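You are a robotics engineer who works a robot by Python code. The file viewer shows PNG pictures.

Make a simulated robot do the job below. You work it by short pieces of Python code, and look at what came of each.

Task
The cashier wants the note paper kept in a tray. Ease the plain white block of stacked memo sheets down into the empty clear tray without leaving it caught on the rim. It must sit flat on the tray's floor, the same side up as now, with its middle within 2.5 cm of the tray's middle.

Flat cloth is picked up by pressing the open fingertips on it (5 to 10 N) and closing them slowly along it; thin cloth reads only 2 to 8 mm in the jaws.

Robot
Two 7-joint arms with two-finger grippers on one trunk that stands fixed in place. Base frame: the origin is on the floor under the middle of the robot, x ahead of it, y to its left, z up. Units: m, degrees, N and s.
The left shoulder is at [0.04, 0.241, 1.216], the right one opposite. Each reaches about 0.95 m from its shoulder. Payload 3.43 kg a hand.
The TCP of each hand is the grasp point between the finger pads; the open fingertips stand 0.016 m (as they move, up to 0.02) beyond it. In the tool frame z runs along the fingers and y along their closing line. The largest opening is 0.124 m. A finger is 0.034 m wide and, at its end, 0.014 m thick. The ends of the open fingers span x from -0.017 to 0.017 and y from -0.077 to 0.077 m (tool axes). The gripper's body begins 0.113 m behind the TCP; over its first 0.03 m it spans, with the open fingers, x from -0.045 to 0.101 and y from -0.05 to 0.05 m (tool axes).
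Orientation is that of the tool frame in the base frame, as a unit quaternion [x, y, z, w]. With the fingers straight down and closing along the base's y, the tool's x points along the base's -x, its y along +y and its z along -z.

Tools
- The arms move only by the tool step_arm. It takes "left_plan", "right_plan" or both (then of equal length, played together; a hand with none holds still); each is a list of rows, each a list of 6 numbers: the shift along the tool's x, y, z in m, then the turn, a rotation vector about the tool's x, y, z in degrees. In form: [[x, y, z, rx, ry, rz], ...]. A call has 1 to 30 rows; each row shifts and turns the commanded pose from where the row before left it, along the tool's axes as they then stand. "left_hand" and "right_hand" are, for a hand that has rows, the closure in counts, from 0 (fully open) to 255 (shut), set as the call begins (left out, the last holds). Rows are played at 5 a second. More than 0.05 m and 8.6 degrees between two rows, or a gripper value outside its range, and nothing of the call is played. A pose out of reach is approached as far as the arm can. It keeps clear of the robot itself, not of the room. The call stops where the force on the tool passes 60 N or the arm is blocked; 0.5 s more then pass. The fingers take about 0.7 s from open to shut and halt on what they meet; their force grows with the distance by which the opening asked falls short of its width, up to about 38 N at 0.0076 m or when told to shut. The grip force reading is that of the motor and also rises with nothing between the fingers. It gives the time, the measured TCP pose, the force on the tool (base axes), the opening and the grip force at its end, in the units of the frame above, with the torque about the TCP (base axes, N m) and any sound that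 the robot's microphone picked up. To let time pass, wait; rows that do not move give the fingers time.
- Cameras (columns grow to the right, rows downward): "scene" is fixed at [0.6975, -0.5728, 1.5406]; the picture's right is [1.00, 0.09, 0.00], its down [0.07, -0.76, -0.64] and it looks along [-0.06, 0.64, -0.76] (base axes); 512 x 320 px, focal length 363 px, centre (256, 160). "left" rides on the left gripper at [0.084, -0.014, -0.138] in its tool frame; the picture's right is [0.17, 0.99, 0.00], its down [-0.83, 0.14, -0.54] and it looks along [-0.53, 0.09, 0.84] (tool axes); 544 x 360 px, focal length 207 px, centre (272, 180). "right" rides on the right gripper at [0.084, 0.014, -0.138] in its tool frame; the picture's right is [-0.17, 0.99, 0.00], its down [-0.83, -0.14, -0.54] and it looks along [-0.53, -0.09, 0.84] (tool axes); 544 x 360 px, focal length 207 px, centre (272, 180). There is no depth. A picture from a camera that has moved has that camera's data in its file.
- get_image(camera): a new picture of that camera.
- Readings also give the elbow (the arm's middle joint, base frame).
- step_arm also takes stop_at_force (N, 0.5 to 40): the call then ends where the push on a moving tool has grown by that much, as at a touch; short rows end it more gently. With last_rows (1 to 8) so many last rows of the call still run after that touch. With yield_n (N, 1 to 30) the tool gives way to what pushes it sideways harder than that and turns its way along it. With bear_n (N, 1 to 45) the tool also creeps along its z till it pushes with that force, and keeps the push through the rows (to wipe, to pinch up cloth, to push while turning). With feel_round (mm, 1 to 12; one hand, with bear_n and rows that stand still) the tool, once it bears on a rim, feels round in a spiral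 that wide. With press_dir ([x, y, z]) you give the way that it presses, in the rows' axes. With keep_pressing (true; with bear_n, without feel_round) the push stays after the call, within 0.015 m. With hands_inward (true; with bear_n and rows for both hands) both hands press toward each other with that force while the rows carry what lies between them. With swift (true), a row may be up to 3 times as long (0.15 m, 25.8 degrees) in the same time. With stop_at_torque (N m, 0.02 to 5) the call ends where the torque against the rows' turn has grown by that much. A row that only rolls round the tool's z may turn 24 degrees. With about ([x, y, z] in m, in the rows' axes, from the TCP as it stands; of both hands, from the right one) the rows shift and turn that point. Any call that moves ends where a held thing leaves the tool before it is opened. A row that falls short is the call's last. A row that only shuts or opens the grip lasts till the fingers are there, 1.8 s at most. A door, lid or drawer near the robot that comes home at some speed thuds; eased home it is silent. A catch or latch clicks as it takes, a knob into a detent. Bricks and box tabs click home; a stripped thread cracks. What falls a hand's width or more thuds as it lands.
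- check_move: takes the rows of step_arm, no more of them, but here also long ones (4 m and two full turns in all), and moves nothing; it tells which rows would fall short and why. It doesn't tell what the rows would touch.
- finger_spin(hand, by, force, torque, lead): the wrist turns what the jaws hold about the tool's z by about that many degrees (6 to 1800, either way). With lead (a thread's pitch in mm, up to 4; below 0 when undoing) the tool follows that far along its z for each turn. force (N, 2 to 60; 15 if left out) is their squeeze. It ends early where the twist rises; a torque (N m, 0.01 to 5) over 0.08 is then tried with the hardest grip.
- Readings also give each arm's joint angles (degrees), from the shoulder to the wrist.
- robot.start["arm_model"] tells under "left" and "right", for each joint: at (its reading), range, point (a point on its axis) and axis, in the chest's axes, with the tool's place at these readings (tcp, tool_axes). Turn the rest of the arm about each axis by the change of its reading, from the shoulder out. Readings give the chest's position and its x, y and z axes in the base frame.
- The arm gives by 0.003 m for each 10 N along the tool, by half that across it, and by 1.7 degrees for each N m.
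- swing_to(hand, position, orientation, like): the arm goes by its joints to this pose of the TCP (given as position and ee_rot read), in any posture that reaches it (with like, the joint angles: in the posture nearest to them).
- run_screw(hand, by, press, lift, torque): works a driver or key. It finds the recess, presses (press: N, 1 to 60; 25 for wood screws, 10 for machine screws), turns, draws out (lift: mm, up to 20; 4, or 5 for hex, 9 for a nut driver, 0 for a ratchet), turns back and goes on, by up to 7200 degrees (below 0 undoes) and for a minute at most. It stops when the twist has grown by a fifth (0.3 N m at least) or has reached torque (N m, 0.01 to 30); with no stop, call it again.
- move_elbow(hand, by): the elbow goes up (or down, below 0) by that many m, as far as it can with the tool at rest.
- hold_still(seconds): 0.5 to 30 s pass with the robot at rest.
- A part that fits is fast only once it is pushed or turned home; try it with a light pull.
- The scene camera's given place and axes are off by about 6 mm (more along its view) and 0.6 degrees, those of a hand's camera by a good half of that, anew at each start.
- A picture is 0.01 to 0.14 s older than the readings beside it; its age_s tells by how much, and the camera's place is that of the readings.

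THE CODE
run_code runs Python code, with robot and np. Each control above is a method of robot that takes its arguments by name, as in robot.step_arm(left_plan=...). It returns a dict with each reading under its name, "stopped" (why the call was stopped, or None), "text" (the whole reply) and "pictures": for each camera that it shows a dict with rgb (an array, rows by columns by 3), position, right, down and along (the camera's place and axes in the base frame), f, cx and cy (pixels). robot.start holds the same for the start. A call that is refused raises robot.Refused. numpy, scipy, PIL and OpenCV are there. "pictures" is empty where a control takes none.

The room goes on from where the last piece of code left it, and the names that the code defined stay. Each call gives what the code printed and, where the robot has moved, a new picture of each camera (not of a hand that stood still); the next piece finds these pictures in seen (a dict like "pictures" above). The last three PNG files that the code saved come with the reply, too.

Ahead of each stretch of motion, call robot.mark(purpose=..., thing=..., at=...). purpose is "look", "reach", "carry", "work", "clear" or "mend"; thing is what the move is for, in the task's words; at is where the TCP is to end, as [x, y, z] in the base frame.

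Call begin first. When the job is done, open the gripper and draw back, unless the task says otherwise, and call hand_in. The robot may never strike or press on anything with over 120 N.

Request:
begin()

```text
The code runs in /workdir/runs/start0.
clock: 0.0
left_position: [0.5299, 0.2358, 1.0247]
left_ee_rot: [0.0, 1.0, 0.0, 0.001]
left_contact_force: [0.1, 0.7, 0.2]
left_moment: [0.02, -0.01, 0.01]
left_gripper_width: 0.1242
left_grasp_force: 0.0
left_joint angles: [85.8, 46.0, -75.6, 101.2, 134.4, -127.0, 99.9]
left_elbow: [0.3171, 0.4865, 1.2044]
right_position: [0.5121, -0.2285, 1.0494]
right_ee_rot: [0.0, 1.0, 0.0, 0.0]
right_contact_force: [0.6, -0.5, 0.2]
right_moment: [-0.01, 0.01, 0.02]
right_gripper_width: 0.1239
right_grasp_force: 0.0
right_joint angles: [95.0, 47.2, -84.3, 104.2, 137.4, -121.5, 99.4]
right_elbow: [0.307, -0.4885, 1.2418]
chest position: [-0.0006, 0.0002, 1.2155]
chest axes: [[1.0, 0.0, 0.0], [0.0, 1.0, 0.0], [0.0, 0.0, 1.0]]
at 0 s; pictures: scene, right, left
```

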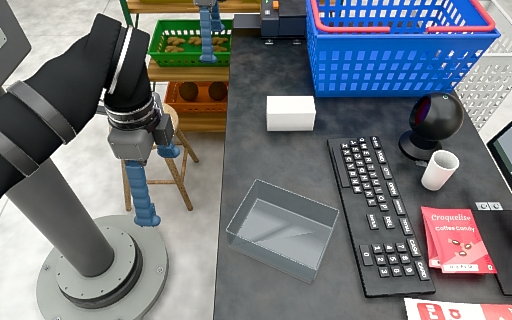

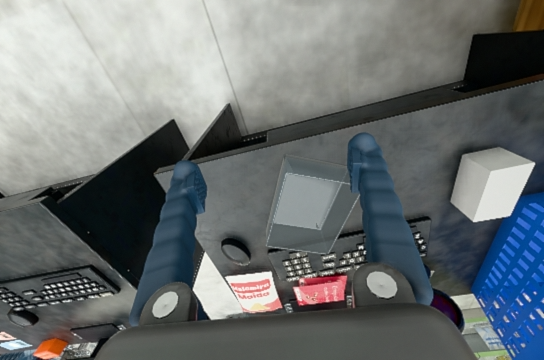

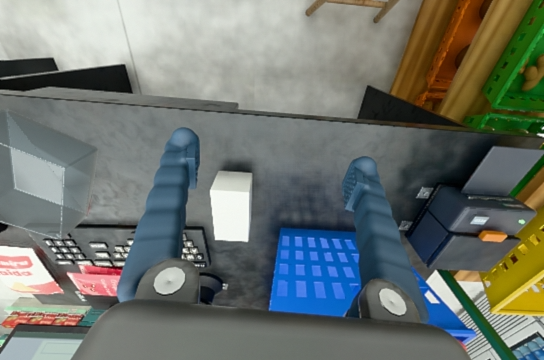

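```python
from PIL import Image
import cv2, os
print(robot.start.keys())
P0=robot.start['pictures']
for k,p in P0.items():
    print(k,{a:(np.round(b,4).tolist() if a!='rgb' else b.shape) for a,b in p.items()})
def up(p,name,box=None,s=3):
    im=Image.fromarray(p['rgb'])
    if box: im=im.crop(box)
    im=im.resize((im.width*s,im.height*s),Image.BICUBIC)
    im.save(name)
up(P0['scene'],'a.png',(200,70,380,300),6)
up(P0['right'],'b.png',(240,110,544,280),5)
up(P0['left'],'c.png',(0,90,280,270),5)
print(robot.start['arm_model'])
```

```text
dict_keys(['stopped', 'text', 'clock', 'left_position', 'left_ee_rot', 'left_contact_force', 'left_moment', 'left_gripper_width', 'left_grasp_force', 'left_joint angles', 'left_elbow', 'right_position', 'right_ee_rot', 'right_contact_force', 'right_moment', 'right_gripper_width', 'right_grasp_force', 'right_joint angles', 'right_elbow', 'chest position', 'chest axes', 'pictures', 'arm_model'])
scene {'position': [0.6975, -0.5728, 1.5406], 'right': [0.9962, 0.0867, 0.0], 'down': [0.0663, -0.762, -0.6442], 'along': [-0.0559, 0.6417, -0.7649], 'f': 362.9, 'cx': 256.0, 'cy': 160.0, 'age_s': 0.117, 'rgb': (320, 512, 3)}
right {'position': [0.4301, -0.2142, 1.1868], 'right': [0.1661, 0.9862, 0.0001], 'down': [0.8305, -0.1399, 0.5393], 'along': [0.5318, -0.0894, -0.8421], 'f': 207.1, 'cx': 272.0, 'cy': 180.0, 'age_s': 0.132, 'rgb': (360, 544, 3)}
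left {'position': [0.447, 0.2209, 1.1635], 'right': [-0.1653, 0.9862, 0.0007], 'down': [0.8307, 0.1388, 0.5392], 'along': [0.5317, 0.0897, -0.8422], 'f': 207.1, 'cx': 272.0, 'cy': 180.0, 'age_s': 0.121, 'rgb': (360, 544, 3)}
{'left': {'at': [85.81, 46.02, -75.64, 101.16, 134.42, -127.04, 99.87], 'range': [[-66.0, 170.0], [-23.0, 147.0], [-147.0, 147.0], [2.0, 144.0], [-164.0, 164.0], [-164.0, 164.0], [-172.0, 172.0]], 'point': [[0.04, 0.1683, 0.0], [0.04, 0.2412, 0.0], [0.1161, 0.3203, -0.0056], [0.316, 0.4838, -0.0125], [0.4017, 0.4167, 0.0087], [0.5298, 0.2358, 0.0545], [0.5298, 0.2358, -0.0005]], 'axis': [[0.0, -1.0, 0.0], [0.0731, 0.0, 0.9973], [-0.6926, -0.7195, 0.0508], [0.1071, -0.1722, -0.9792], [-0.5658, 0.7993, -0.2024], [-0.8536, 0.148, 0.4995], [-0.0007, 0.0006, 1.0]], 'slides': [False, False, False, False, False, False, False], 'tcp': [0.5299, 0.2357, -0.1905], 'tool_axes': [[-1.0, -0.0008, -0.0007], [-0.0008, 1.0, -0.0006], [0.0007, -0.0006, -1.0]]}, 'right': {'at': [95.03, 47.21, -84.35, 104.18, 137.43, -121.54, 99.37], 'range': [[-66.0, 170.0], [-23.0, 147.0], [-147.0, 147.0], [2.0, 144.0], [-164.0, 164.0], [-164.0, 164.0], [-172.0, 172.0]], 'point': [[0.04, -0.1684, 0.0], [0.04, -0.2413, 0.0], [0.1144, -0.3219, 0.0065], [0.3103, -0.4889, 0.0269], [0.3929, -0.4171, 0.0451], [0.5131, -0.2281, 0.0774], [0.5131, -0.2281, 0.0224]], 'axis': [[0.0, -1.0, 0.0], [0.0877, 0.0, -0.9962], [0.6767, -0.7339, 0.0595], [-0.1593, -0.0669, 0.985], [0.5313, 0.8351, 0.1426], [0.8547, 0.1405, -0.4997], [0.0005, 0.0004, -1.0]], 'slides': [False, False, False, False, False, False, False], 'tcp': [0.5132, -0.228, -0.1676], 'tool_axes': [[-1.0, 0.0007, -0.0005], [0.0007, 1.0, 0.0004], [0.0005, 0.0004, -1.0]]}}
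at 0 s; pictures: a.png, b.png, c.png
```

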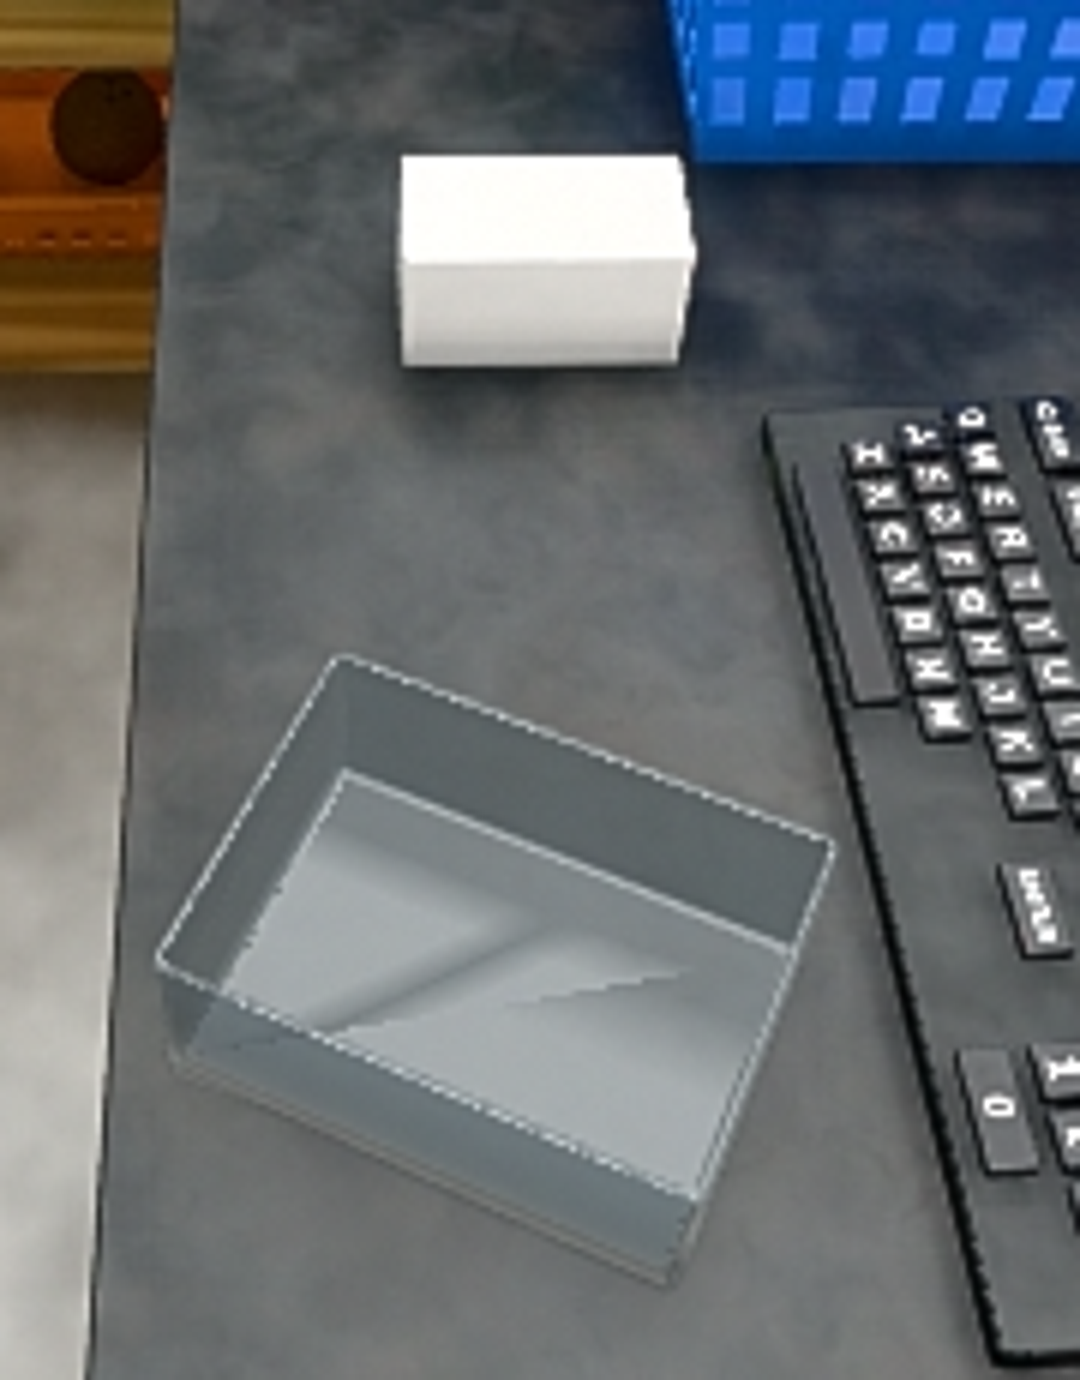

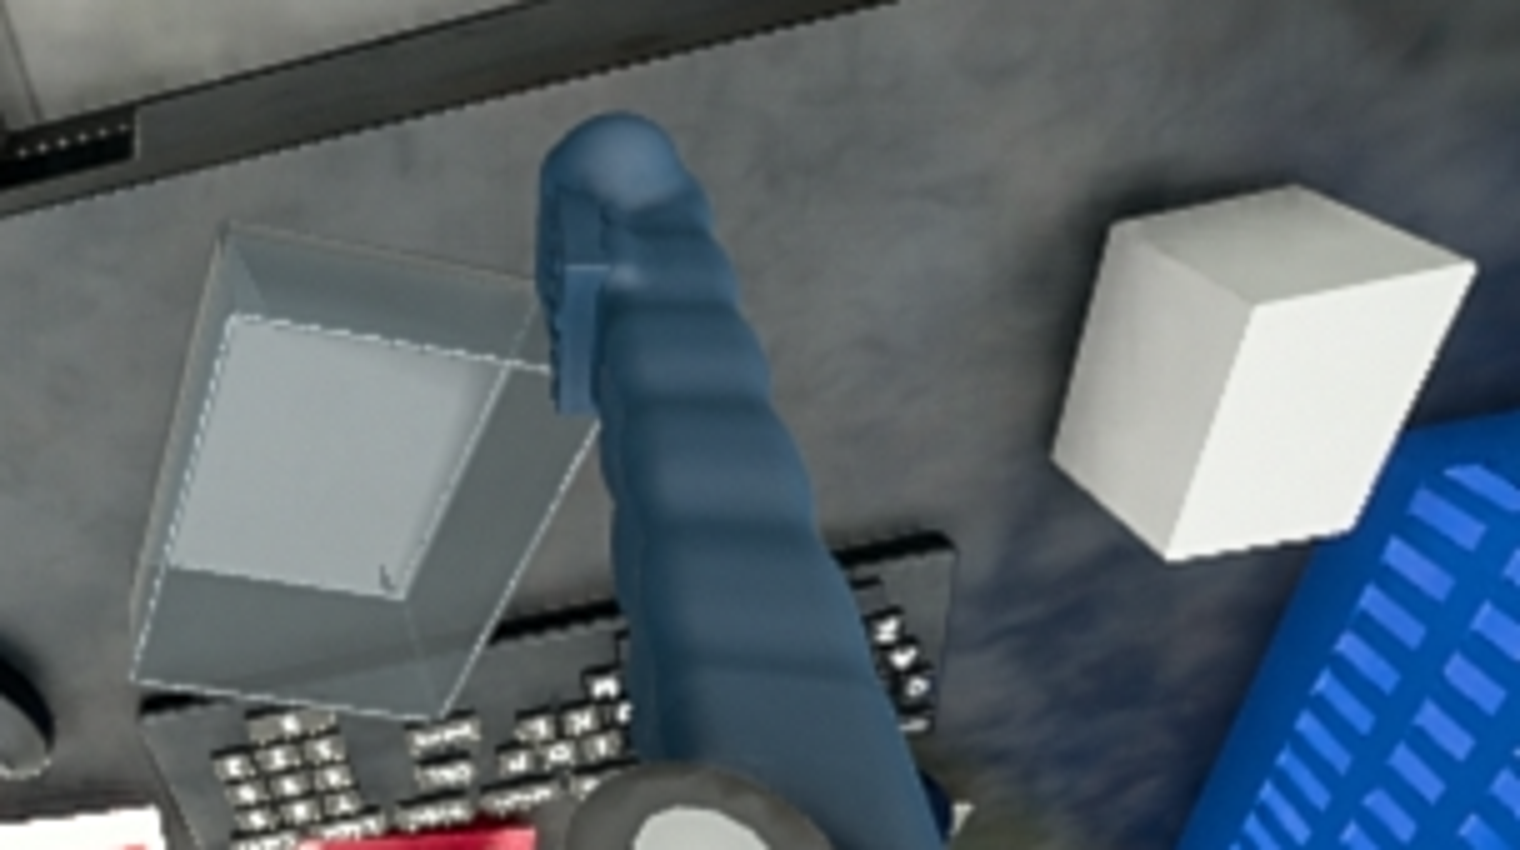

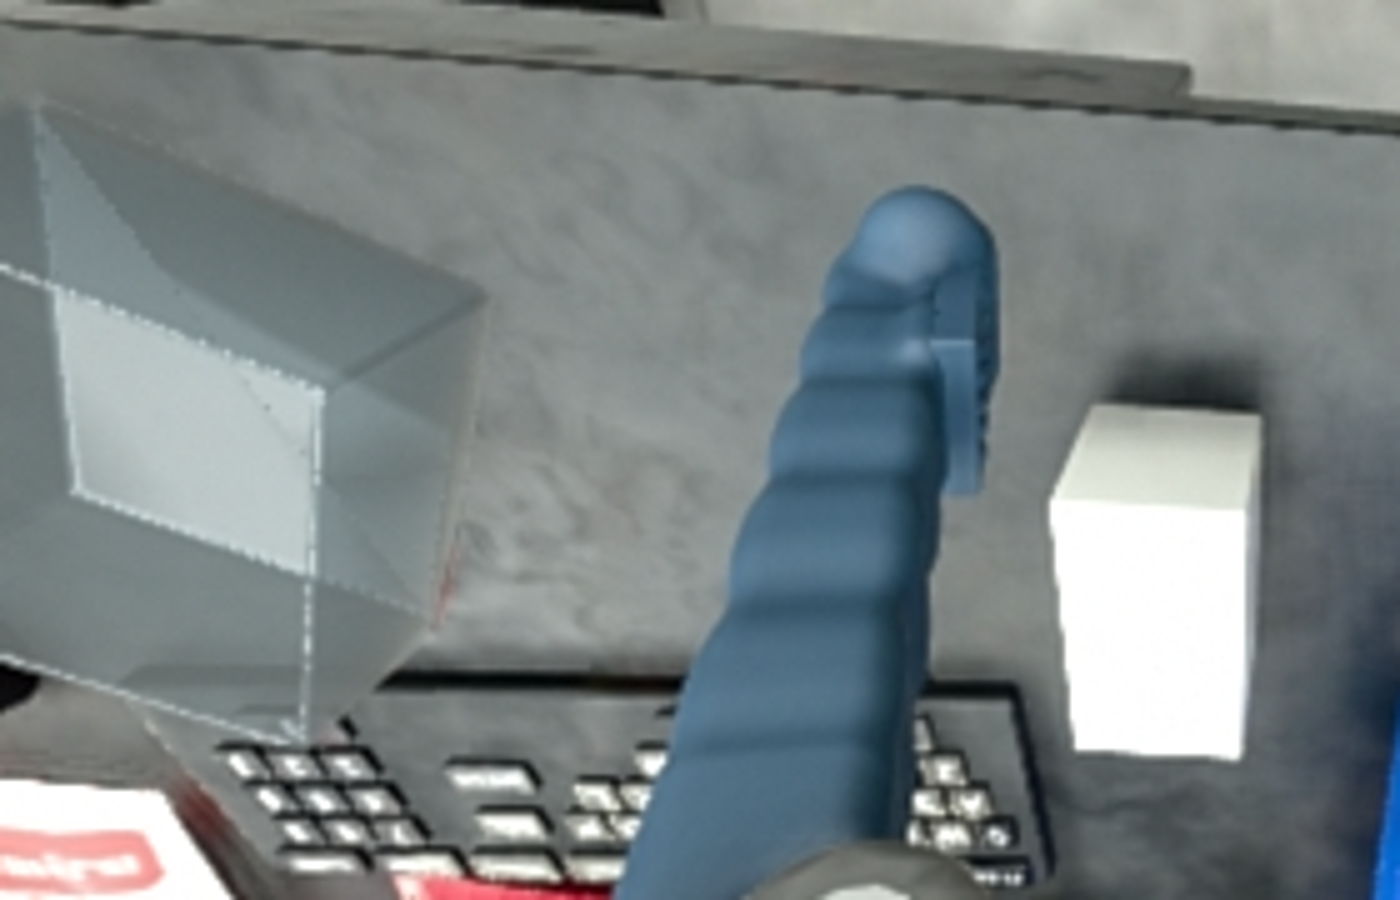

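```python
def ray(p,u,v):
    d=np.array(p['along'])+np.array(p['right'])*(u-p['cx'])/p['f']+np.array(p['down'])*(v-p['cy'])/p['f']
    return np.array(p['position']),d/np.linalg.norm(d)
def proj(p,X):
    d=np.array(X)-np.array(p['position']); z=d@np.array(p['along'])
    return np.array([p['cx']+p['f']*(d@np.array(p['right']))/z,p['cy']+p['f']*(d@np.array(p['down']))/z])
def tri(rs):
    A=np.zeros((3,3));b=np.zeros(3)
    for o,d in rs:
        M=np.eye(3)-np.outer(d,d);A+=M;b+=M@o
    X=np.linalg.solve(A,b)
    return X,[round(float(np.linalg.norm(np.cross(X-o,d))),4) for o,d in rs]
def onz(p,u,v,z):
    o,d=ray(p,u,v);return o+d*(z-o[2])/d[2]
S=lambda u,v:('scene',200+u/6,70+v/6)
Rr=lambda u,v:('right',240+u/5,110+v/5)
L=lambda u,v:('left',u/5,90+v/5)
obs={'A':[S(402,262),Rr(1253,306),L(1050,499)],'B':[S(696,258),Rr(1168,562),L(1075,749)],'C':[S(680,156),Rr(1355,527),L(1241,760)],'D':[S(402,155),Rr(1476,264),L(1246,510)],
"A'":[S(404,365),Rr(1112,225),L(1093,405)],"B'":[S(678,362),Rr(1052,458)],"D'":[Rr(1296,185),L(1261,414)],
'T1':[S(340,655),L(323,392)],'T2':[S(835,845),Rr(440,718),L(303,742)],'T3':[S(697,1198),Rr(133,680)],'T4':[S(158,962),Rr(232,316)],
'B1':[S(345,772),L(487,295)],'B2':[S(790,952),Rr(403,598),L(437,625)],'B3':[S(672,1285),Rr(130,610),L(76,491)],'B4':[S(175,1062),Rr(226,226),L(35,100)]}
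X={}
for k,o in obs.items():
    X[k],e=tri([ray(P0[c],u,v) for c,u,v in o]);print(k,np.round(X[k],4),e)
for a,b in [('A','B'),('D','C'),('A','D'),('B','C'),('T1','T2'),('T4','T3'),('T4','T1'),('T3','T2')]:
    d=X[b]-X[a];print(a,b,round(np.linalg.norm(d),4),round(np.degrees(np.arctan2(d[1],d[0])),1))
```

```text
A [0.6705 0.1457 0.8715] [0.0085, 0.0106, 0.0041]
B [0.7987 0.1577 0.8721] [0.0076, 0.0093, 0.0041]
C [0.7922 0.2267 0.8724] [0.0076, 0.0088, 0.0029]
D [0.6645 0.2144 0.8732] [0.0089, 0.011, 0.0038]
A' [0.6716 0.1467 0.8052] [0.0077, 0.01, 0.0038]
B' [0.7931 0.1457 0.8176] [0.007, 0.007]
D' [0.6746 0.2168 0.7913] [0.0029, 0.0029]
T1 [ 0.657  -0.074   0.8794] [0.0016, 0.0016]
T2 [ 0.8389 -0.1483  0.8785] [0.0045, 0.0064, 0.0045]
T3 [ 0.7847 -0.2845  0.8879] [0.0014, 0.0014]
T4 [ 0.6066 -0.2193  0.8935] [0.0006, 0.0006]
B1 [ 0.6589 -0.0764  0.8037] [0.0011, 0.0011]
B2 [ 0.8373 -0.1495  0.8063] [0.005, 0.0075, 0.005]
B3 [ 0.7925 -0.2838  0.814 ] [0.0064, 0.0196, 0.016]
B4 [ 0.6109 -0.2133  0.8048] [0.0049, 0.0073, 0.0049]
A B 0.1288 5.4
D C 0.1283 5.5
A D 0.069 95.0
B C 0.0693 95.4
T1 T2 0.1965 -22.2
T4 T3 0.1897 -20.1
T4 T1 0.1544 70.9
T3 T2 0.1469 68.3
at 0 s; pictures: none, as the robot has not moved
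```

```python
from scipy.optimize import least_squares
from scipy.spatial.transform import Rotation as Rot
def corr(p,c):
    # c: 3 shift (camera axes), 3 rot (camera axes, rad)
    M=np.array([p['right'],p['down'],p['along']]).T
    M2=M@Rot.from_rotvec(c[3:]).as_matrix()
    q=dict(p);q['position']=np.array(p['position'])+M@c[:3];q['right'],q['down'],q['along']=M2.T
    return q
def box(cx,cy,yaw,l,w,z):
    e=np.array([np.cos(yaw),np.sin(yaw),0]);n=np.array([-np.sin(yaw),np.cos(yaw),0]);c=np.array([cx,cy,z])
    return [c-e*l/2-n*w/2,c+e*l/2-n*w/2,c+e*l/2+n*w/2,c-e*l/2+n*w/2]
def model(x):
    zt=x[0];m={}
    for k,v in zip('ABCD',box(*x[1:6],zt+x[6])):m[k]=v
    for k,v in zip('ABCD',box(*x[1:6],zt)):m[k+"'"]=v
    for k,v in zip(['T4','T3','T2','T1'],box(*x[7:12],zt+x[12])):m[k]=v
    for k,v in zip(['B4','B3','B2','B1'],box(*x[7:12],zt+0.002)):m[k]=v
    return m
obs['B3']=[S(672,1285),L(76,491)]
ci={'scene':13,'right':19,'left':25}
sig={'scene':np.array([.005,.005,.008,.008,.008,.008]),'right':np.array([.003]*3+[.005]*3),'left':np.array([.003]*3+[.005]*3)}
def res(x):
    m=model(x);r=[]
    cams={c:corr(P0[c],x[i:i+6]) for c,i in ci.items()}
    for k,o in obs.items():
        for c,u,v in o: r+=list((proj(cams[c],m[k])-[u,v])/(0.5 if k[0] in 'ACD' or k in('B',"B'") else 0.9))
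    for c,i in ci.items(): r+=list(x[i:i+6]/sig[c])
    return np.array(r)
x0=np.r_[0.8,0.73,0.185,0.09,0.128,0.069,0.07,0.72,-0.18,-0.37,0.19,0.15,0.08,np.zeros(18)]
sol=least_squares(res,x0,loss='soft_l1');x=sol.x
sd=np.sqrt(np.diag(np.linalg.inv(sol.jac.T@sol.jac)))
print(np.round(x[:13],4),np.round(sd[:13],4),np.degrees(x[[3,9]]))
for c,i in ci.items():print(c,np.round(x[i:i+3],4),np.round(np.degrees(x[i+3:i+6]),2))
m=model(x);cams={c:corr(P0[c],x[i:i+6]) for c,i in ci.items()}
for k,o in obs.items():print(k,[(c,np.round(proj(cams[c],m[k])-[u,v],1).tolist()) for c,u,v in o])
up(P0['scene'],'a.png',None,3)
```

```text
[ 0.7949  0.7389  0.1876  0.0963  0.1298  0.0698  0.0679  0.7311 -0.1851
 -0.364   0.1928  0.1436  0.0772] [0.0047 0.004  0.0031 0.0059 0.0014 0.0009 0.001  0.0038 0.0028 0.0054
 0.0021 0.0015 0.0014] [  5.51521846 -20.8536306 ]
scene [0.0042 0.0035 0.0021] [-0.56  0.35  0.11]
right [ 0.0006 -0.0025 -0.0019] [ 0.19  0.03 -0.01]
left [-0.0007  0.0013  0.0001] [ 0.04 -0.04 -0.19]
A [('scene', [0.9, -0.4]), ('right', [0.5, 0.1]), ('left', [-0.1, 0.1])]
B [('scene', [-0.0, -0.1]), ('right', [-0.0, -0.2]), ('left', [0.3, 0.0])]
C [('scene', [-0.3, -0.1]), ('right', [-0.6, 0.4]), ('left', [0.1, -0.5])]
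D [('scene', [0.1, 0.4]), ('right', [0.0, -0.5]), ('left', [-0.1, 0.3])]
A' [('scene', [-0.1, 0.1]), ('right', [-0.4, -0.1]), ('left', [-0.3, -0.2])]
B' [('scene', [-0.1, 0.2]), ('right', [-0.0, 0.6])]
D' [('right', [0.3, -0.2]), ('left', [0.0, 0.2])]
T1 [('scene', [0.4, 0.3]), ('left', [-0.2, -0.3])]
T2 [('scene', [-0.3, 0.2]), ('right', [-0.5, 0.1]), ('left', [-0.2, 0.4])]
T3 [('scene', [0.0, 0.0]), ('right', [0.3, -0.4])]
T4 [('scene', [0.6, 0.1]), ('right', [0.5, 0.3])]
B1 [('scene', [-0.6, -0.8]), ('left', [0.1, -0.1])]
B2 [('scene', [1.3, -0.2]), ('right', [0.5, 0.2]), ('left', [0.6, -1.0])]
B3 [('scene', [-0.6, 0.2]), ('left', [-0.3, 0.4])]
B4 [('scene', [-0.2, 0.1]), ('right', [-0.5, -0.2]), ('left', [0.2, 0.1])]
at 0 s; pictures: a.png
```

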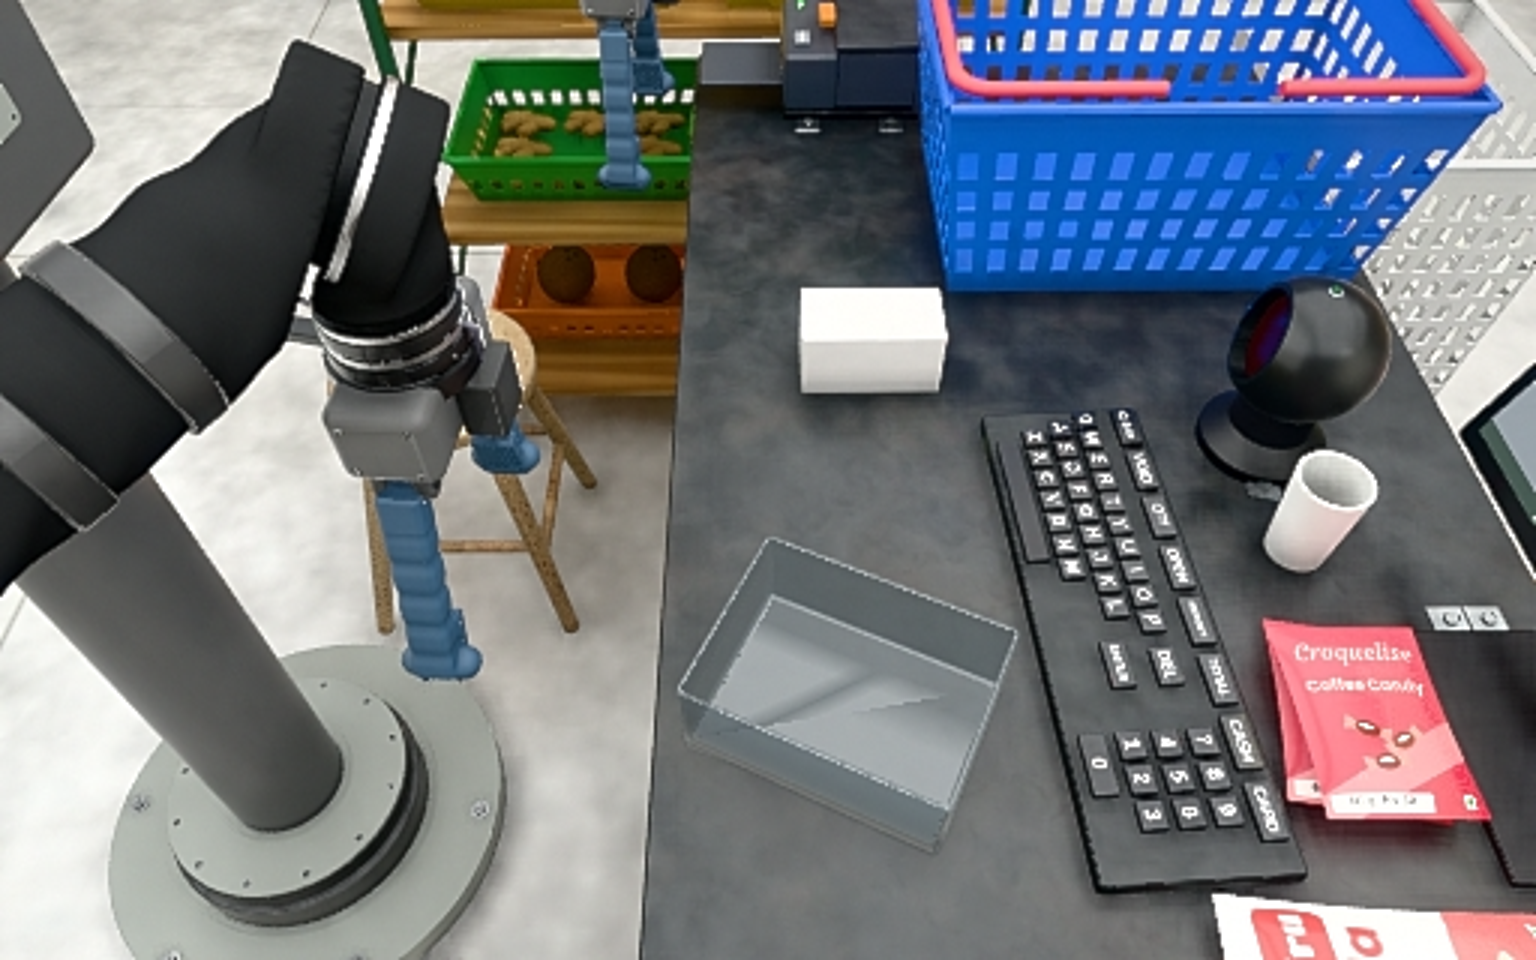

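```python
ZT=x[0]; BLK=np.array([x[1],x[2]]); BYAW=np.degrees(x[3]); TRY=np.array([x[7],x[8]]); TYAW=np.degrees(x[9])
Rdown=Rot.from_quat([0,1,0,0])
def ori(yaw,tilt): return Rot.from_euler('z',yaw,degrees=True)*Rot.from_euler('y',-tilt,degrees=True)*Rdown
print(ori(0,45).as_matrix().round(2))
def rows_of(p0,R0,poses):
    rows=[]
    for p,R in poses:
        rows.append(np.r_[R0.inv().apply(np.array(p)-p0),(R0.inv()*R).as_rotvec(degrees=True)].tolist());p0,R0=np.array(p),R
    return rows
def pose(r,h): return np.array(r[h+'_position']),Rot.from_quat(r[h+'_ee_rot'])
AM=robot.start['arm_model'];CH=np.array(robot.start['chest position'])
def fk(h,q):
    a=AM[h];Rm=Rot.identity();t=np.zeros(3);pts=[]
    for i in range(7):
        pt=np.array(a['point'][i]);ax=np.array(a['axis'][i]);ax=ax/np.linalg.norm(ax)
        pts.append(Rm.apply(pt)+t+CH)
        Ri=Rot.from_rotvec(ax*np.radians(q[i]-a['at'][i]))
        t=t+Rm.apply(pt-Ri.apply(pt));Rm=Rm*Ri
    return Rm.apply(a['tcp'])+t+CH,Rm*Rot.from_matrix(np.array(a['tool_axes']).T),pts
def ik(h,p,R,q0):
    lo,hi=np.array(AM[h]['range']).T
    def f(q):
        pp,RR,_=fk(h,q);return np.r_[(pp-p)*1000,(RR*R.inv()).as_rotvec(degrees=True)*3,(q-q0)*0.003]
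    s=least_squares(f,np.clip(q0,lo+1,hi-1),bounds=(lo,hi));return s.x,np.linalg.norm(s.fun[:6])
q0=np.array(AM['left']['at'])
for tilt in (30,35,40,45,50,55):
    qg,eg=ik('left',np.r_[BLK,ZT+.045],ori(BYAW,tilt),q0)
    qp,ep=ik('left',np.r_[TRY,ZT+.048],ori(TYAW,tilt),qg)
    qh,eh=ik('left',np.r_[TRY,ZT+.16],ori(TYAW,tilt),qg)
    print(tilt,qg.round(0),round(eg,1),'|',qp.round(0),round(ep,1),'|',qh.round(0),round(eh,1), np.round(fk('left',qp)[2][3],3),np.round(fk('left',qp)[2][5],3))
pL,RL=pose(robot.start,'left')
for tilt in (40,45,50):
    Rg=ori(BYAW,tilt);Rp=ori(TYAW,tilt);g=np.r_[BLK,ZT+.045];t=np.r_[TRY,ZT+.048]
    rows=rows_of(pL,RL,[(g-Rg.apply([0,0,.1]),Rg),(g,Rg),(g+[0,0,.115],Rg),(t+[0,0,.115],Rp),(t,Rp)])
    print(tilt,robot.check_move(left_plan=rows)['text'])
for nm,uv,z in [('basket foot',(315,96),ZT),('counter edge',(222,190),ZT),('kbd',(327,139),ZT+.015),('kbd2',(365,296),ZT+.015)]:
    print(nm,onz(cams['scene'],*uv,z).round(3))
```

```text
[[-0.71  0.    0.71]
 [ 0.    1.    0.  ]
 [-0.71  0.   -0.71]]
30 [ 71.  28. -85.  72.  71. -75.  79.] 0.0 | [ 74. -23. -90.  20.  80. -58.  45.] 8.0 | [ 82. -21. -78.  27.  80. -75.  51.] 0.0 [0.352 0.069 1.126] [ 0.607 -0.133  1.052]
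35 [ 70.  29. -86.  76.  63. -72.  83.] 0.0 | [ 71. -21. -84.  24.  67. -57.  49.] 0.0 | [ 80. -15. -80.  40.  73. -73.  59.] 0.0 [0.354 0.08  1.114] [ 0.6   -0.135  1.044]
40 [ 69.  31. -87.  79.  55. -70.  88.] 0.0 | [ 70. -16. -87.  36.  59. -56.  60.] 0.0 | [ 79. -11. -82.  49.  67. -70.  65.] 0.0 [0.364 0.113 1.1  ] [ 0.584 -0.129  1.031]
45 [ 68.  32. -88.  82.  47. -69.  94.] 0.0 | [ 69. -12. -90.  43.  51. -53.  68.] 0.0 | [ 78.  -8. -84.  55.  60. -67.  71.] 0.0 [0.368 0.133 1.092] [ 0.569 -0.123  1.016]
50 [ 67.  32. -90.  84.  39. -68. 100.] 0.0 | [ 69. -10. -93.  48.  42. -51.  77.] 0.0 | [ 77.  -6. -87.  60.  53. -64.  77.] 0.0 [0.37  0.146 1.086] [ 0.556 -0.118  1.   ]
55 [ 66.  33. -93.  85.  31. -67. 106.] 0.0 | [ 69.  -9. -97.  51.  33. -49.  87.] 0.0 | [ 77.  -4. -91.  63.  46. -62.  84.] 0.0 [0.371 0.155 1.082] [ 0.544 -0.114  0.983]
40 every row is in reach
45 every row is in reach
50 left hand would fall short: row 5 (row 5: the arm would meet the other arm; short by 0.065 m and 0.0 degrees; another posture of the arm reaches the last pose)
basket foot [0.816 0.309 0.795]
counter edge [ 0.578 -0.066  0.795]
kbd [0.843 0.115 0.81 ]
kbd2 [ 0.9   -0.306  0.81 ]
at 0 s; pictures: scene
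```

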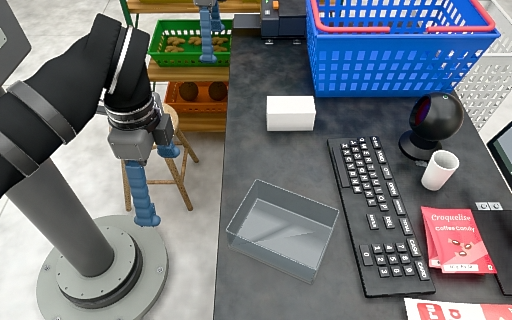

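```python
from scipy.spatial.transform import Slerp
def ease(n):
    t=np.arange(1,n+1)/n;return t*t*(3-2*t)
def line(p0,R0,p1,R1,n):
    sl=Slerp([0,1],Rot.concatenate([R0,R1]))
    return [(p0+(np.array(p1)-p0)*s,sl(s)) for s in np.clip(ease(n),0,1)]
def show(r):
    print(r['text'])
TILT=40
Rg=ori(BYAW,TILT);g=np.r_[BLK,ZT+.045];pre=g-Rg.apply([0,0,.09])
pR,RR=pose(robot.start,'right')
lp=rows_of(pL,RL,line(pL,RL,pre,Rg,10))
rp=rows_of(pR,RR,line(pR,RR,[0.48,-0.39,1.05],ori(28,0),10))
chk=robot.check_move(left_plan=lp,right_plan=rp)['text'];print(chk)
if 'every row is in reach' in chk:
    robot.mark(purpose='reach',thing='white block of memo sheets',at=pre.round(3).tolist())
    r=robot.step_arm(left_plan=lp,right_plan=rp,left_hand=0);show(r)
```

```text
every row is in reach
clock: 2.6
left_position: [0.6821, 0.1808, 0.9084]
left_ee_rot: [-0.045, 0.938, 0.017, 0.342]
left_contact_force: [-0.4, -0.4, -0.3]
left_moment: [-0.01, -0.01, 0.02]
left_gripper_width: 0.1242
left_grasp_force: 0.1
left_joint angles: [62.1, 35.9, -70.6, 98.3, 59.5, -92.0, 92.9]
left_elbow: [0.3218, 0.4351, 1.0802]
right_position: [0.4808, -0.39, 1.0488]
right_ee_rot: [-0.241, 0.971, -0.001, 0.001]
right_contact_force: [-0.3, -1.7, -1.2]
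right_moment: [0.02, 0.03, -0.01]
right_gripper_width: 0.1239
right_grasp_force: 0.1
right_joint angles: [88.9, 67.6, -76.1, 106.2, 139.0, -128.4, 57.0]
right_elbow: [0.2086, -0.5695, 1.2217]
left joints allow a turn about the tool's z of: [290.0, -130.0]
right joints allow a turn about the tool's z of: [120.0, -250.0]
chest position: [-0.0006, 0.0002, 1.2155]
chest axes: [[1.0, 0.0, 0.0], [0.0, 1.0, 0.0], [0.0, 0.0, 1.0]]
at 3 s; pictures: scene, right, left
```

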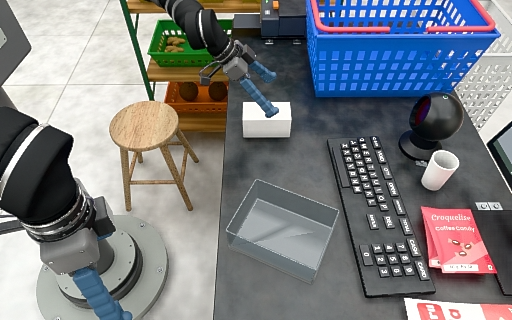

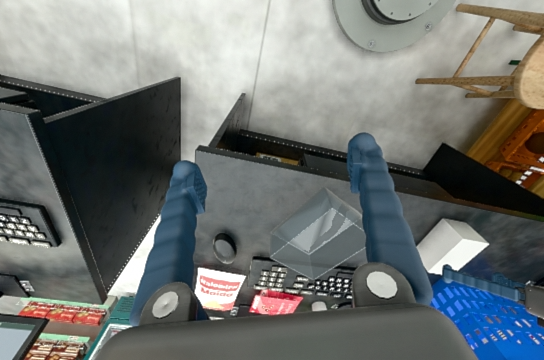

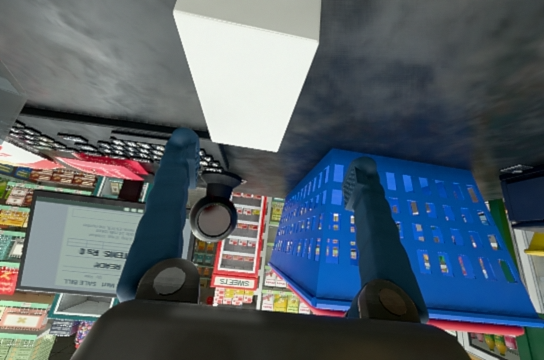

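```python
P1=dict(seen)
P1b={c:robot.get_image(camera=c)['pictures'][c] for c in ('scene','left','right')}
for c in P1: print(c,np.abs(P1[c]['rgb'].astype(int)-P1b[c]['rgb']).mean())
up(P1b['scene'],'a.png',(200,70,380,300),6)
up(P1b['right'],'b.png',(250,170,510,300),6)
up(P1b['left'],'c.png',(140,0,400,200),5)
```

```text
scene 0.7984293619791667
right 1.0026518246187364
left 4.523182189542483
at 3 s; pictures: a.png, b.png, c.png
```

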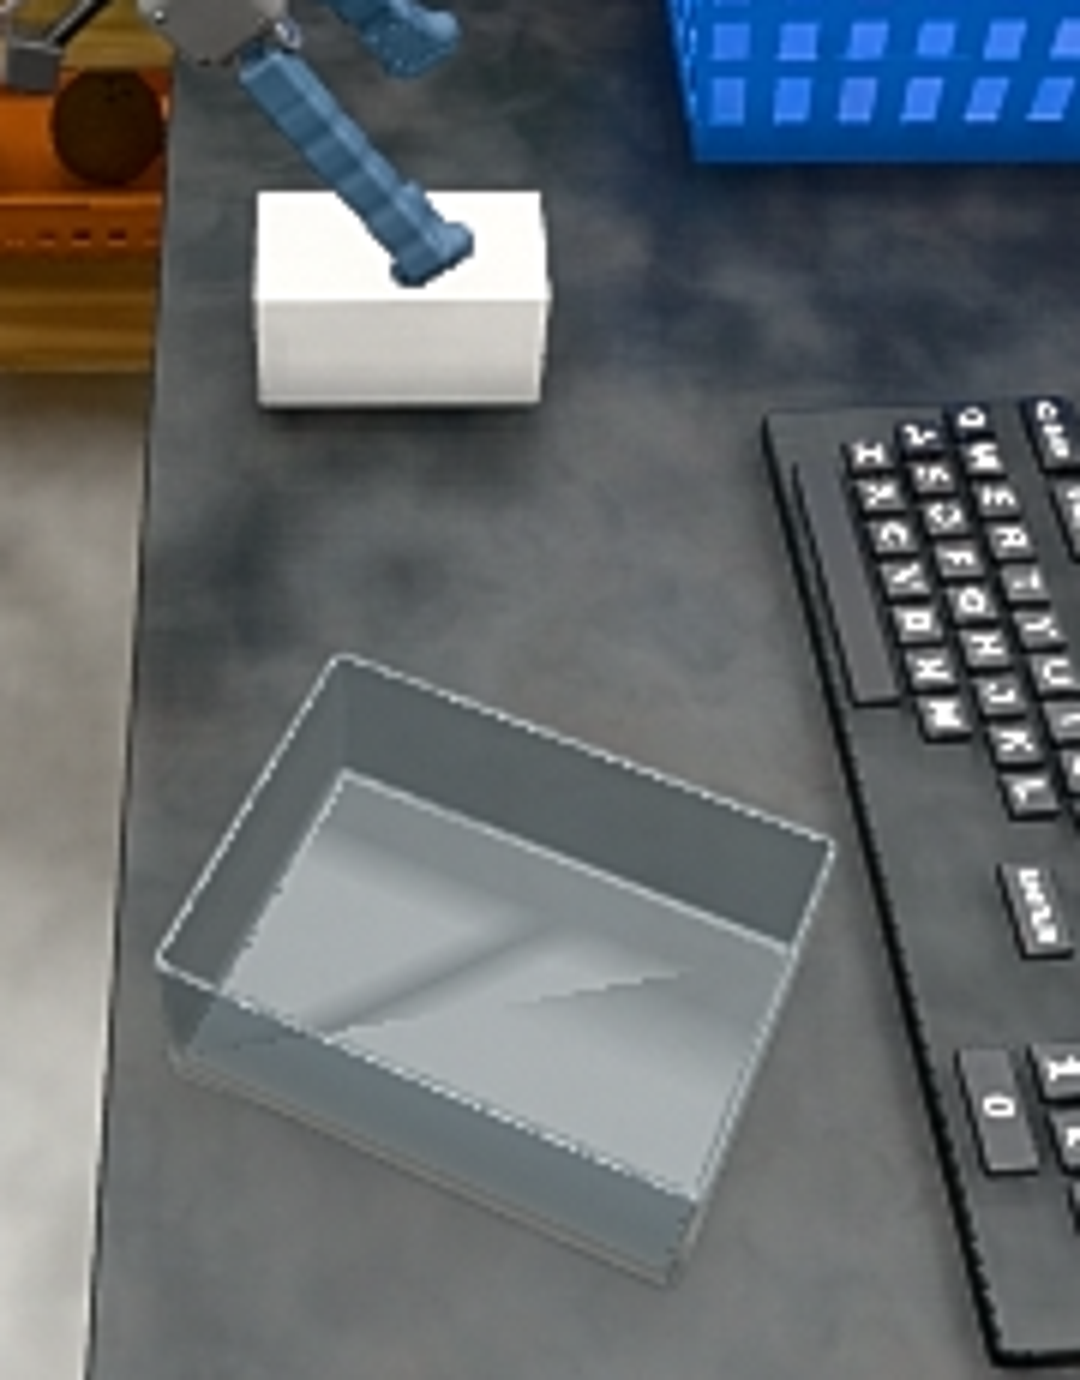

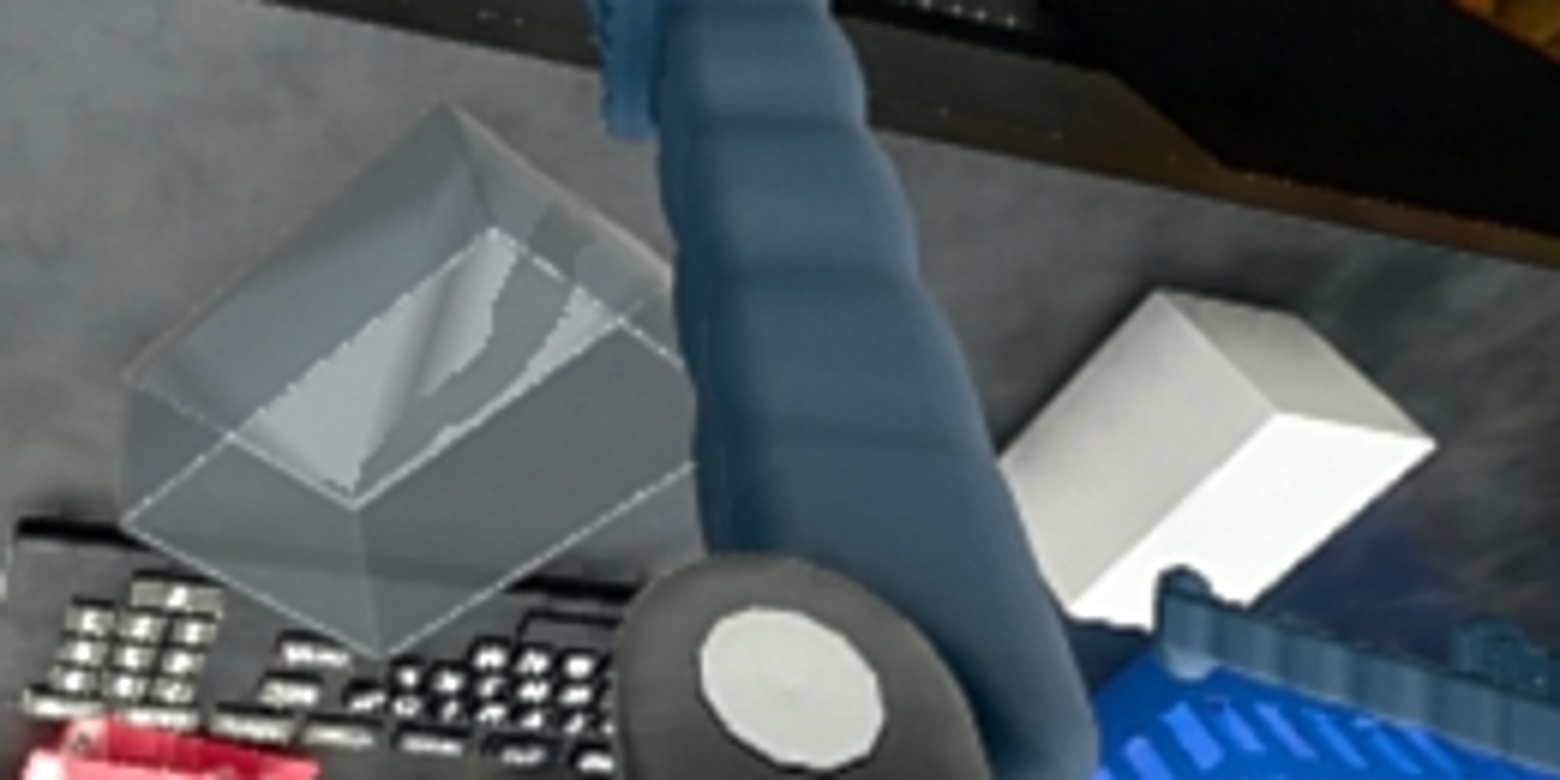

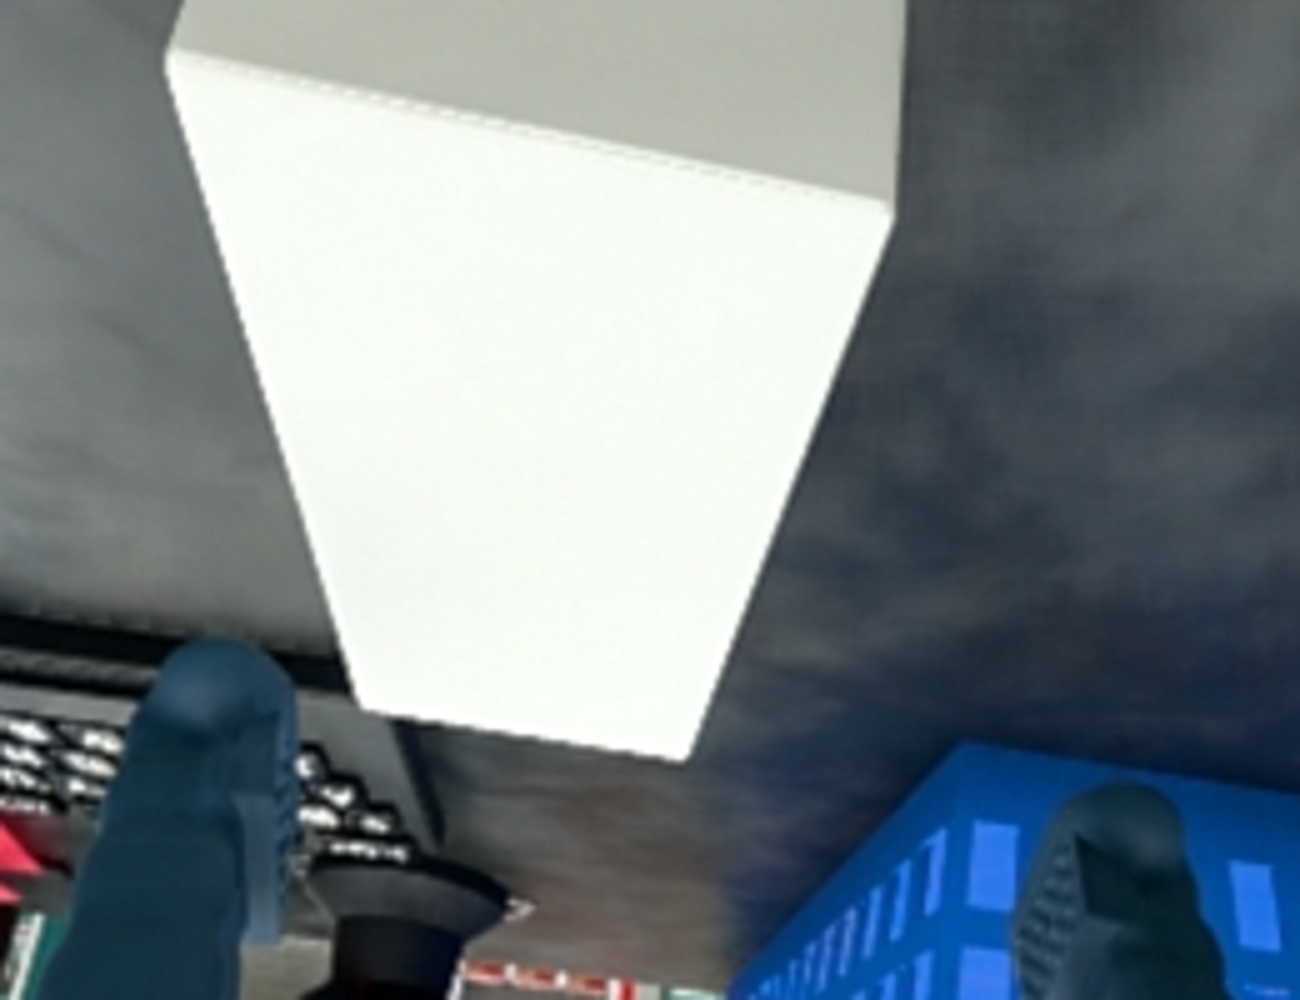

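```python
R2=lambda u,v:('right',250+u/6,170+v/6)
L2=lambda u,v:('left',140+u/5,v/5)
obs2={'A':[S(254,300),R2(1277,412),L2(164,54)],'B':[S(550,298),L2(361,708)],'C':[S(541,192),L2(690,762)],'D':[S(258,193),R2(1438,442),L2(896,212)],
"A'":[S(260,404),R2(1158,290)],"B'":[S(540,402)],"D'":[R2(1295,314)],
'T4':[R2(493,231)],'T3':[R2(123,523)],'T2':[R2(382,660)],'B4':[R2(449,102)],'B2':[R2(356,505)],'B3':[R2(127,376)]}
def res2(y):
    r=list(res(y[:31]));z=y[:31].copy();z[1:4]=y[31:34];m=model(z)
    cs={c:corr(P1b[c],y[i:i+6]) for c,i in ci.items()}
    for k,o in obs2.items():
        for c,u,v in o: r+=list((proj(cs[c],m[k])-[u,v])/(0.9 if (c=='left' or k[0]=='T' or k in('B2','B3','B4')) else 0.5))
    return np.array(r)
sol=least_squares(res2,np.r_[x,0.68,0.16,0.09],loss='soft_l1');y=sol.x
sd=np.sqrt(np.diag(np.linalg.inv(sol.jac.T@sol.jac)))
print(np.round(y[:13],4),np.round(sd[:13],4),np.degrees(y[[3,9,33]]),y[31:33].round(4),sd[31:].round(4))
for c,i in ci.items():print(c,np.round(y[i:i+3],4),np.round(np.degrees(y[i+3:i+6]),2))
z=y[:31].copy();z[1:4]=y[31:34];m=model(z);cams={c:corr(P1b[c],y[i:i+6]) for c,i in ci.items()}
for k,o in obs2.items():print(k,[(c,np.round(proj(cams[c],m[k])-[u,v],1).tolist()) for c,u,v in o])
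```

```text
[ 0.7914  0.7405  0.1859  0.1007  0.1316  0.0706  0.0686  0.7337 -0.1899
 -0.3624  0.1951  0.145   0.0781] [0.0032 0.0018 0.0033 0.0055 0.0011 0.0007 0.0008 0.0017 0.0021 0.0047
 0.0017 0.0013 0.0012] [  5.76838383 -20.76137875   5.35452239] [0.6742 0.1526] [0.0018 0.0033 0.0058]
scene [ 0.0058  0.0043 -0.0069] [-0.82  0.29 -0.1 ]
right [-0.005  -0.005  -0.0021] [-0.18  0.06 -0.  ]
left [-0.0023 -0.001   0.001 ] [-0.06 -0.07 -0.38]
A [('scene', [0.1, 0.1]), ('right', [0.7, 0.9]), ('left', [0.1, 0.3])]
B [('scene', [-0.1, 0.3]), ('left', [0.8, -0.3])]
C [('scene', [-0.4, 0.2]), ('left', [-0.2, -0.6])]
D [('scene', [-0.2, 0.1]), ('right', [-0.1, 0.6]), ('left', [-0.4, -0.2])]
A' [('scene', [-0.4, 0.2]), ('right', [-0.2, 0.3])]
B' [('scene', [-0.4, 0.4])]
D' [('right', [0.6, 0.9])]
T4 [('right', [0.1, 0.0])]
T3 [('right', [0.3, -0.3])]
T2 [('right', [0.0, -0.8])]
B4 [('right', [-0.6, -0.3])]
B2 [('right', [0.0, 0.5])]
B3 [('right', [-0.2, 0.1])]
at 3 s; pictures: none, as the robot has not moved
```

```python
ZT=y[0];BLK=y[31:33].copy();BYAW=np.degrees(y[33]);TRY=y[7:9].copy();TYAW=np.degrees(y[9])
def bez(ctrl,s):
    c=[np.array(a,float) for a in ctrl]
    while len(c)>1:c=[a*(1-s)+b*s for a,b in zip(c[:-1],c[1:])]
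    return c[0]
p0,R0=pose(r,'left');Rg=ori(BYAW,TILT);g=np.r_[BLK,ZT+.046]
sl=Slerp([0,1],Rot.concatenate([R0,Rg]))
poses=[(bez([p0,[g[0],g[1],p0[2]],[g[0],g[1],p0[2]-.02],g],s),sl(s)) for s in np.clip(ease(7),0,1)]
print(np.round([p for p,_ in poses],3))
robot.mark(purpose='reach',thing='white block of memo sheets',at=g.round(3).tolist())
r=robot.step_arm(left_plan=rows_of(p0,R0,poses));show(r)
```

```text
[[0.681 0.176 0.908]
 [0.678 0.167 0.906]
 [0.676 0.159 0.898]
 [0.675 0.154 0.884]
 [0.674 0.153 0.864]
 [0.674 0.153 0.846]
 [0.674 0.153 0.837]]
clock: 4.5
left_position: [0.6707, 0.1526, 0.8381]
left_ee_rot: [-0.045, 0.938, 0.017, 0.342]
left_contact_force: [0.1, 0.3, 0.8]
left_moment: [-0.01, 0.01, -0.01]
left_gripper_width: 0.1242
left_grasp_force: 0.1
left_joint angles: [56.3, 31.6, -73.2, 94.3, 50.1, -87.3, 95.0]
left_elbow: [0.3166, 0.4067, 1.0414]
right_position: [0.4808, -0.3898, 1.0488]
right_ee_rot: [-0.24, 0.971, -0.001, 0.001]
right_contact_force: [-0.1, 0.2, 0.2]
right_moment: [-0.01, 0.0, -0.01]
right_gripper_width: 0.1239
right_grasp_force: 0.0
right_joint angles: [88.9, 67.6, -76.1, 106.2, 139.0, -128.4, 57.1]
right_elbow: [0.2086, -0.5695, 1.2217]
left joints allow a turn about the tool's z of: [300.0, -130.0]
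chest position: [-0.0006, 0.0002, 1.2155]
chest axes: [[1.0, 0.0, 0.0], [0.0, 1.0, 0.0], [0.0, 0.0, 1.0]]
at 4 s; pictures: scene, left
```

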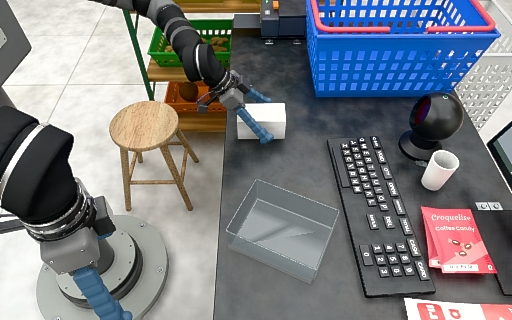

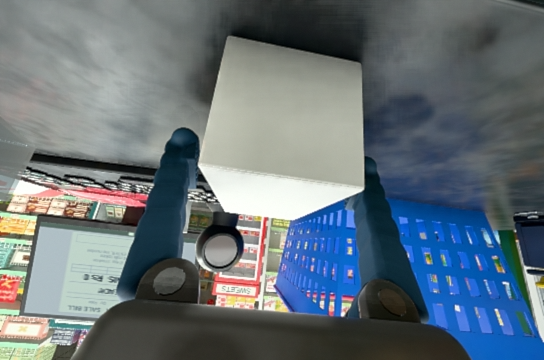

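```python
P2=dict(seen)
rr={c:robot.get_image(camera=c) for c in ('scene','left','right')}
P2b={c:rr[c]['pictures'][c] for c in rr}
print([rr[c].get('clock') for c in rr])
for c in P2: print(c,np.abs(P2[c]['rgb'].astype(int)-P2b[c]['rgb']).mean())
up(P2b['scene'],'a.png',(200,70,320,170),9)
up(P2b['right'],'b.png',(250,170,510,300),6)
up(P2b['left'],'c.png',(140,20,400,240),5)
```

```text
[None, None, None]
scene 0.7982462565104167
right 6.113761233660131
left 5.983091639433551
at 4 s; pictures: a.png, b.png, c.png
```

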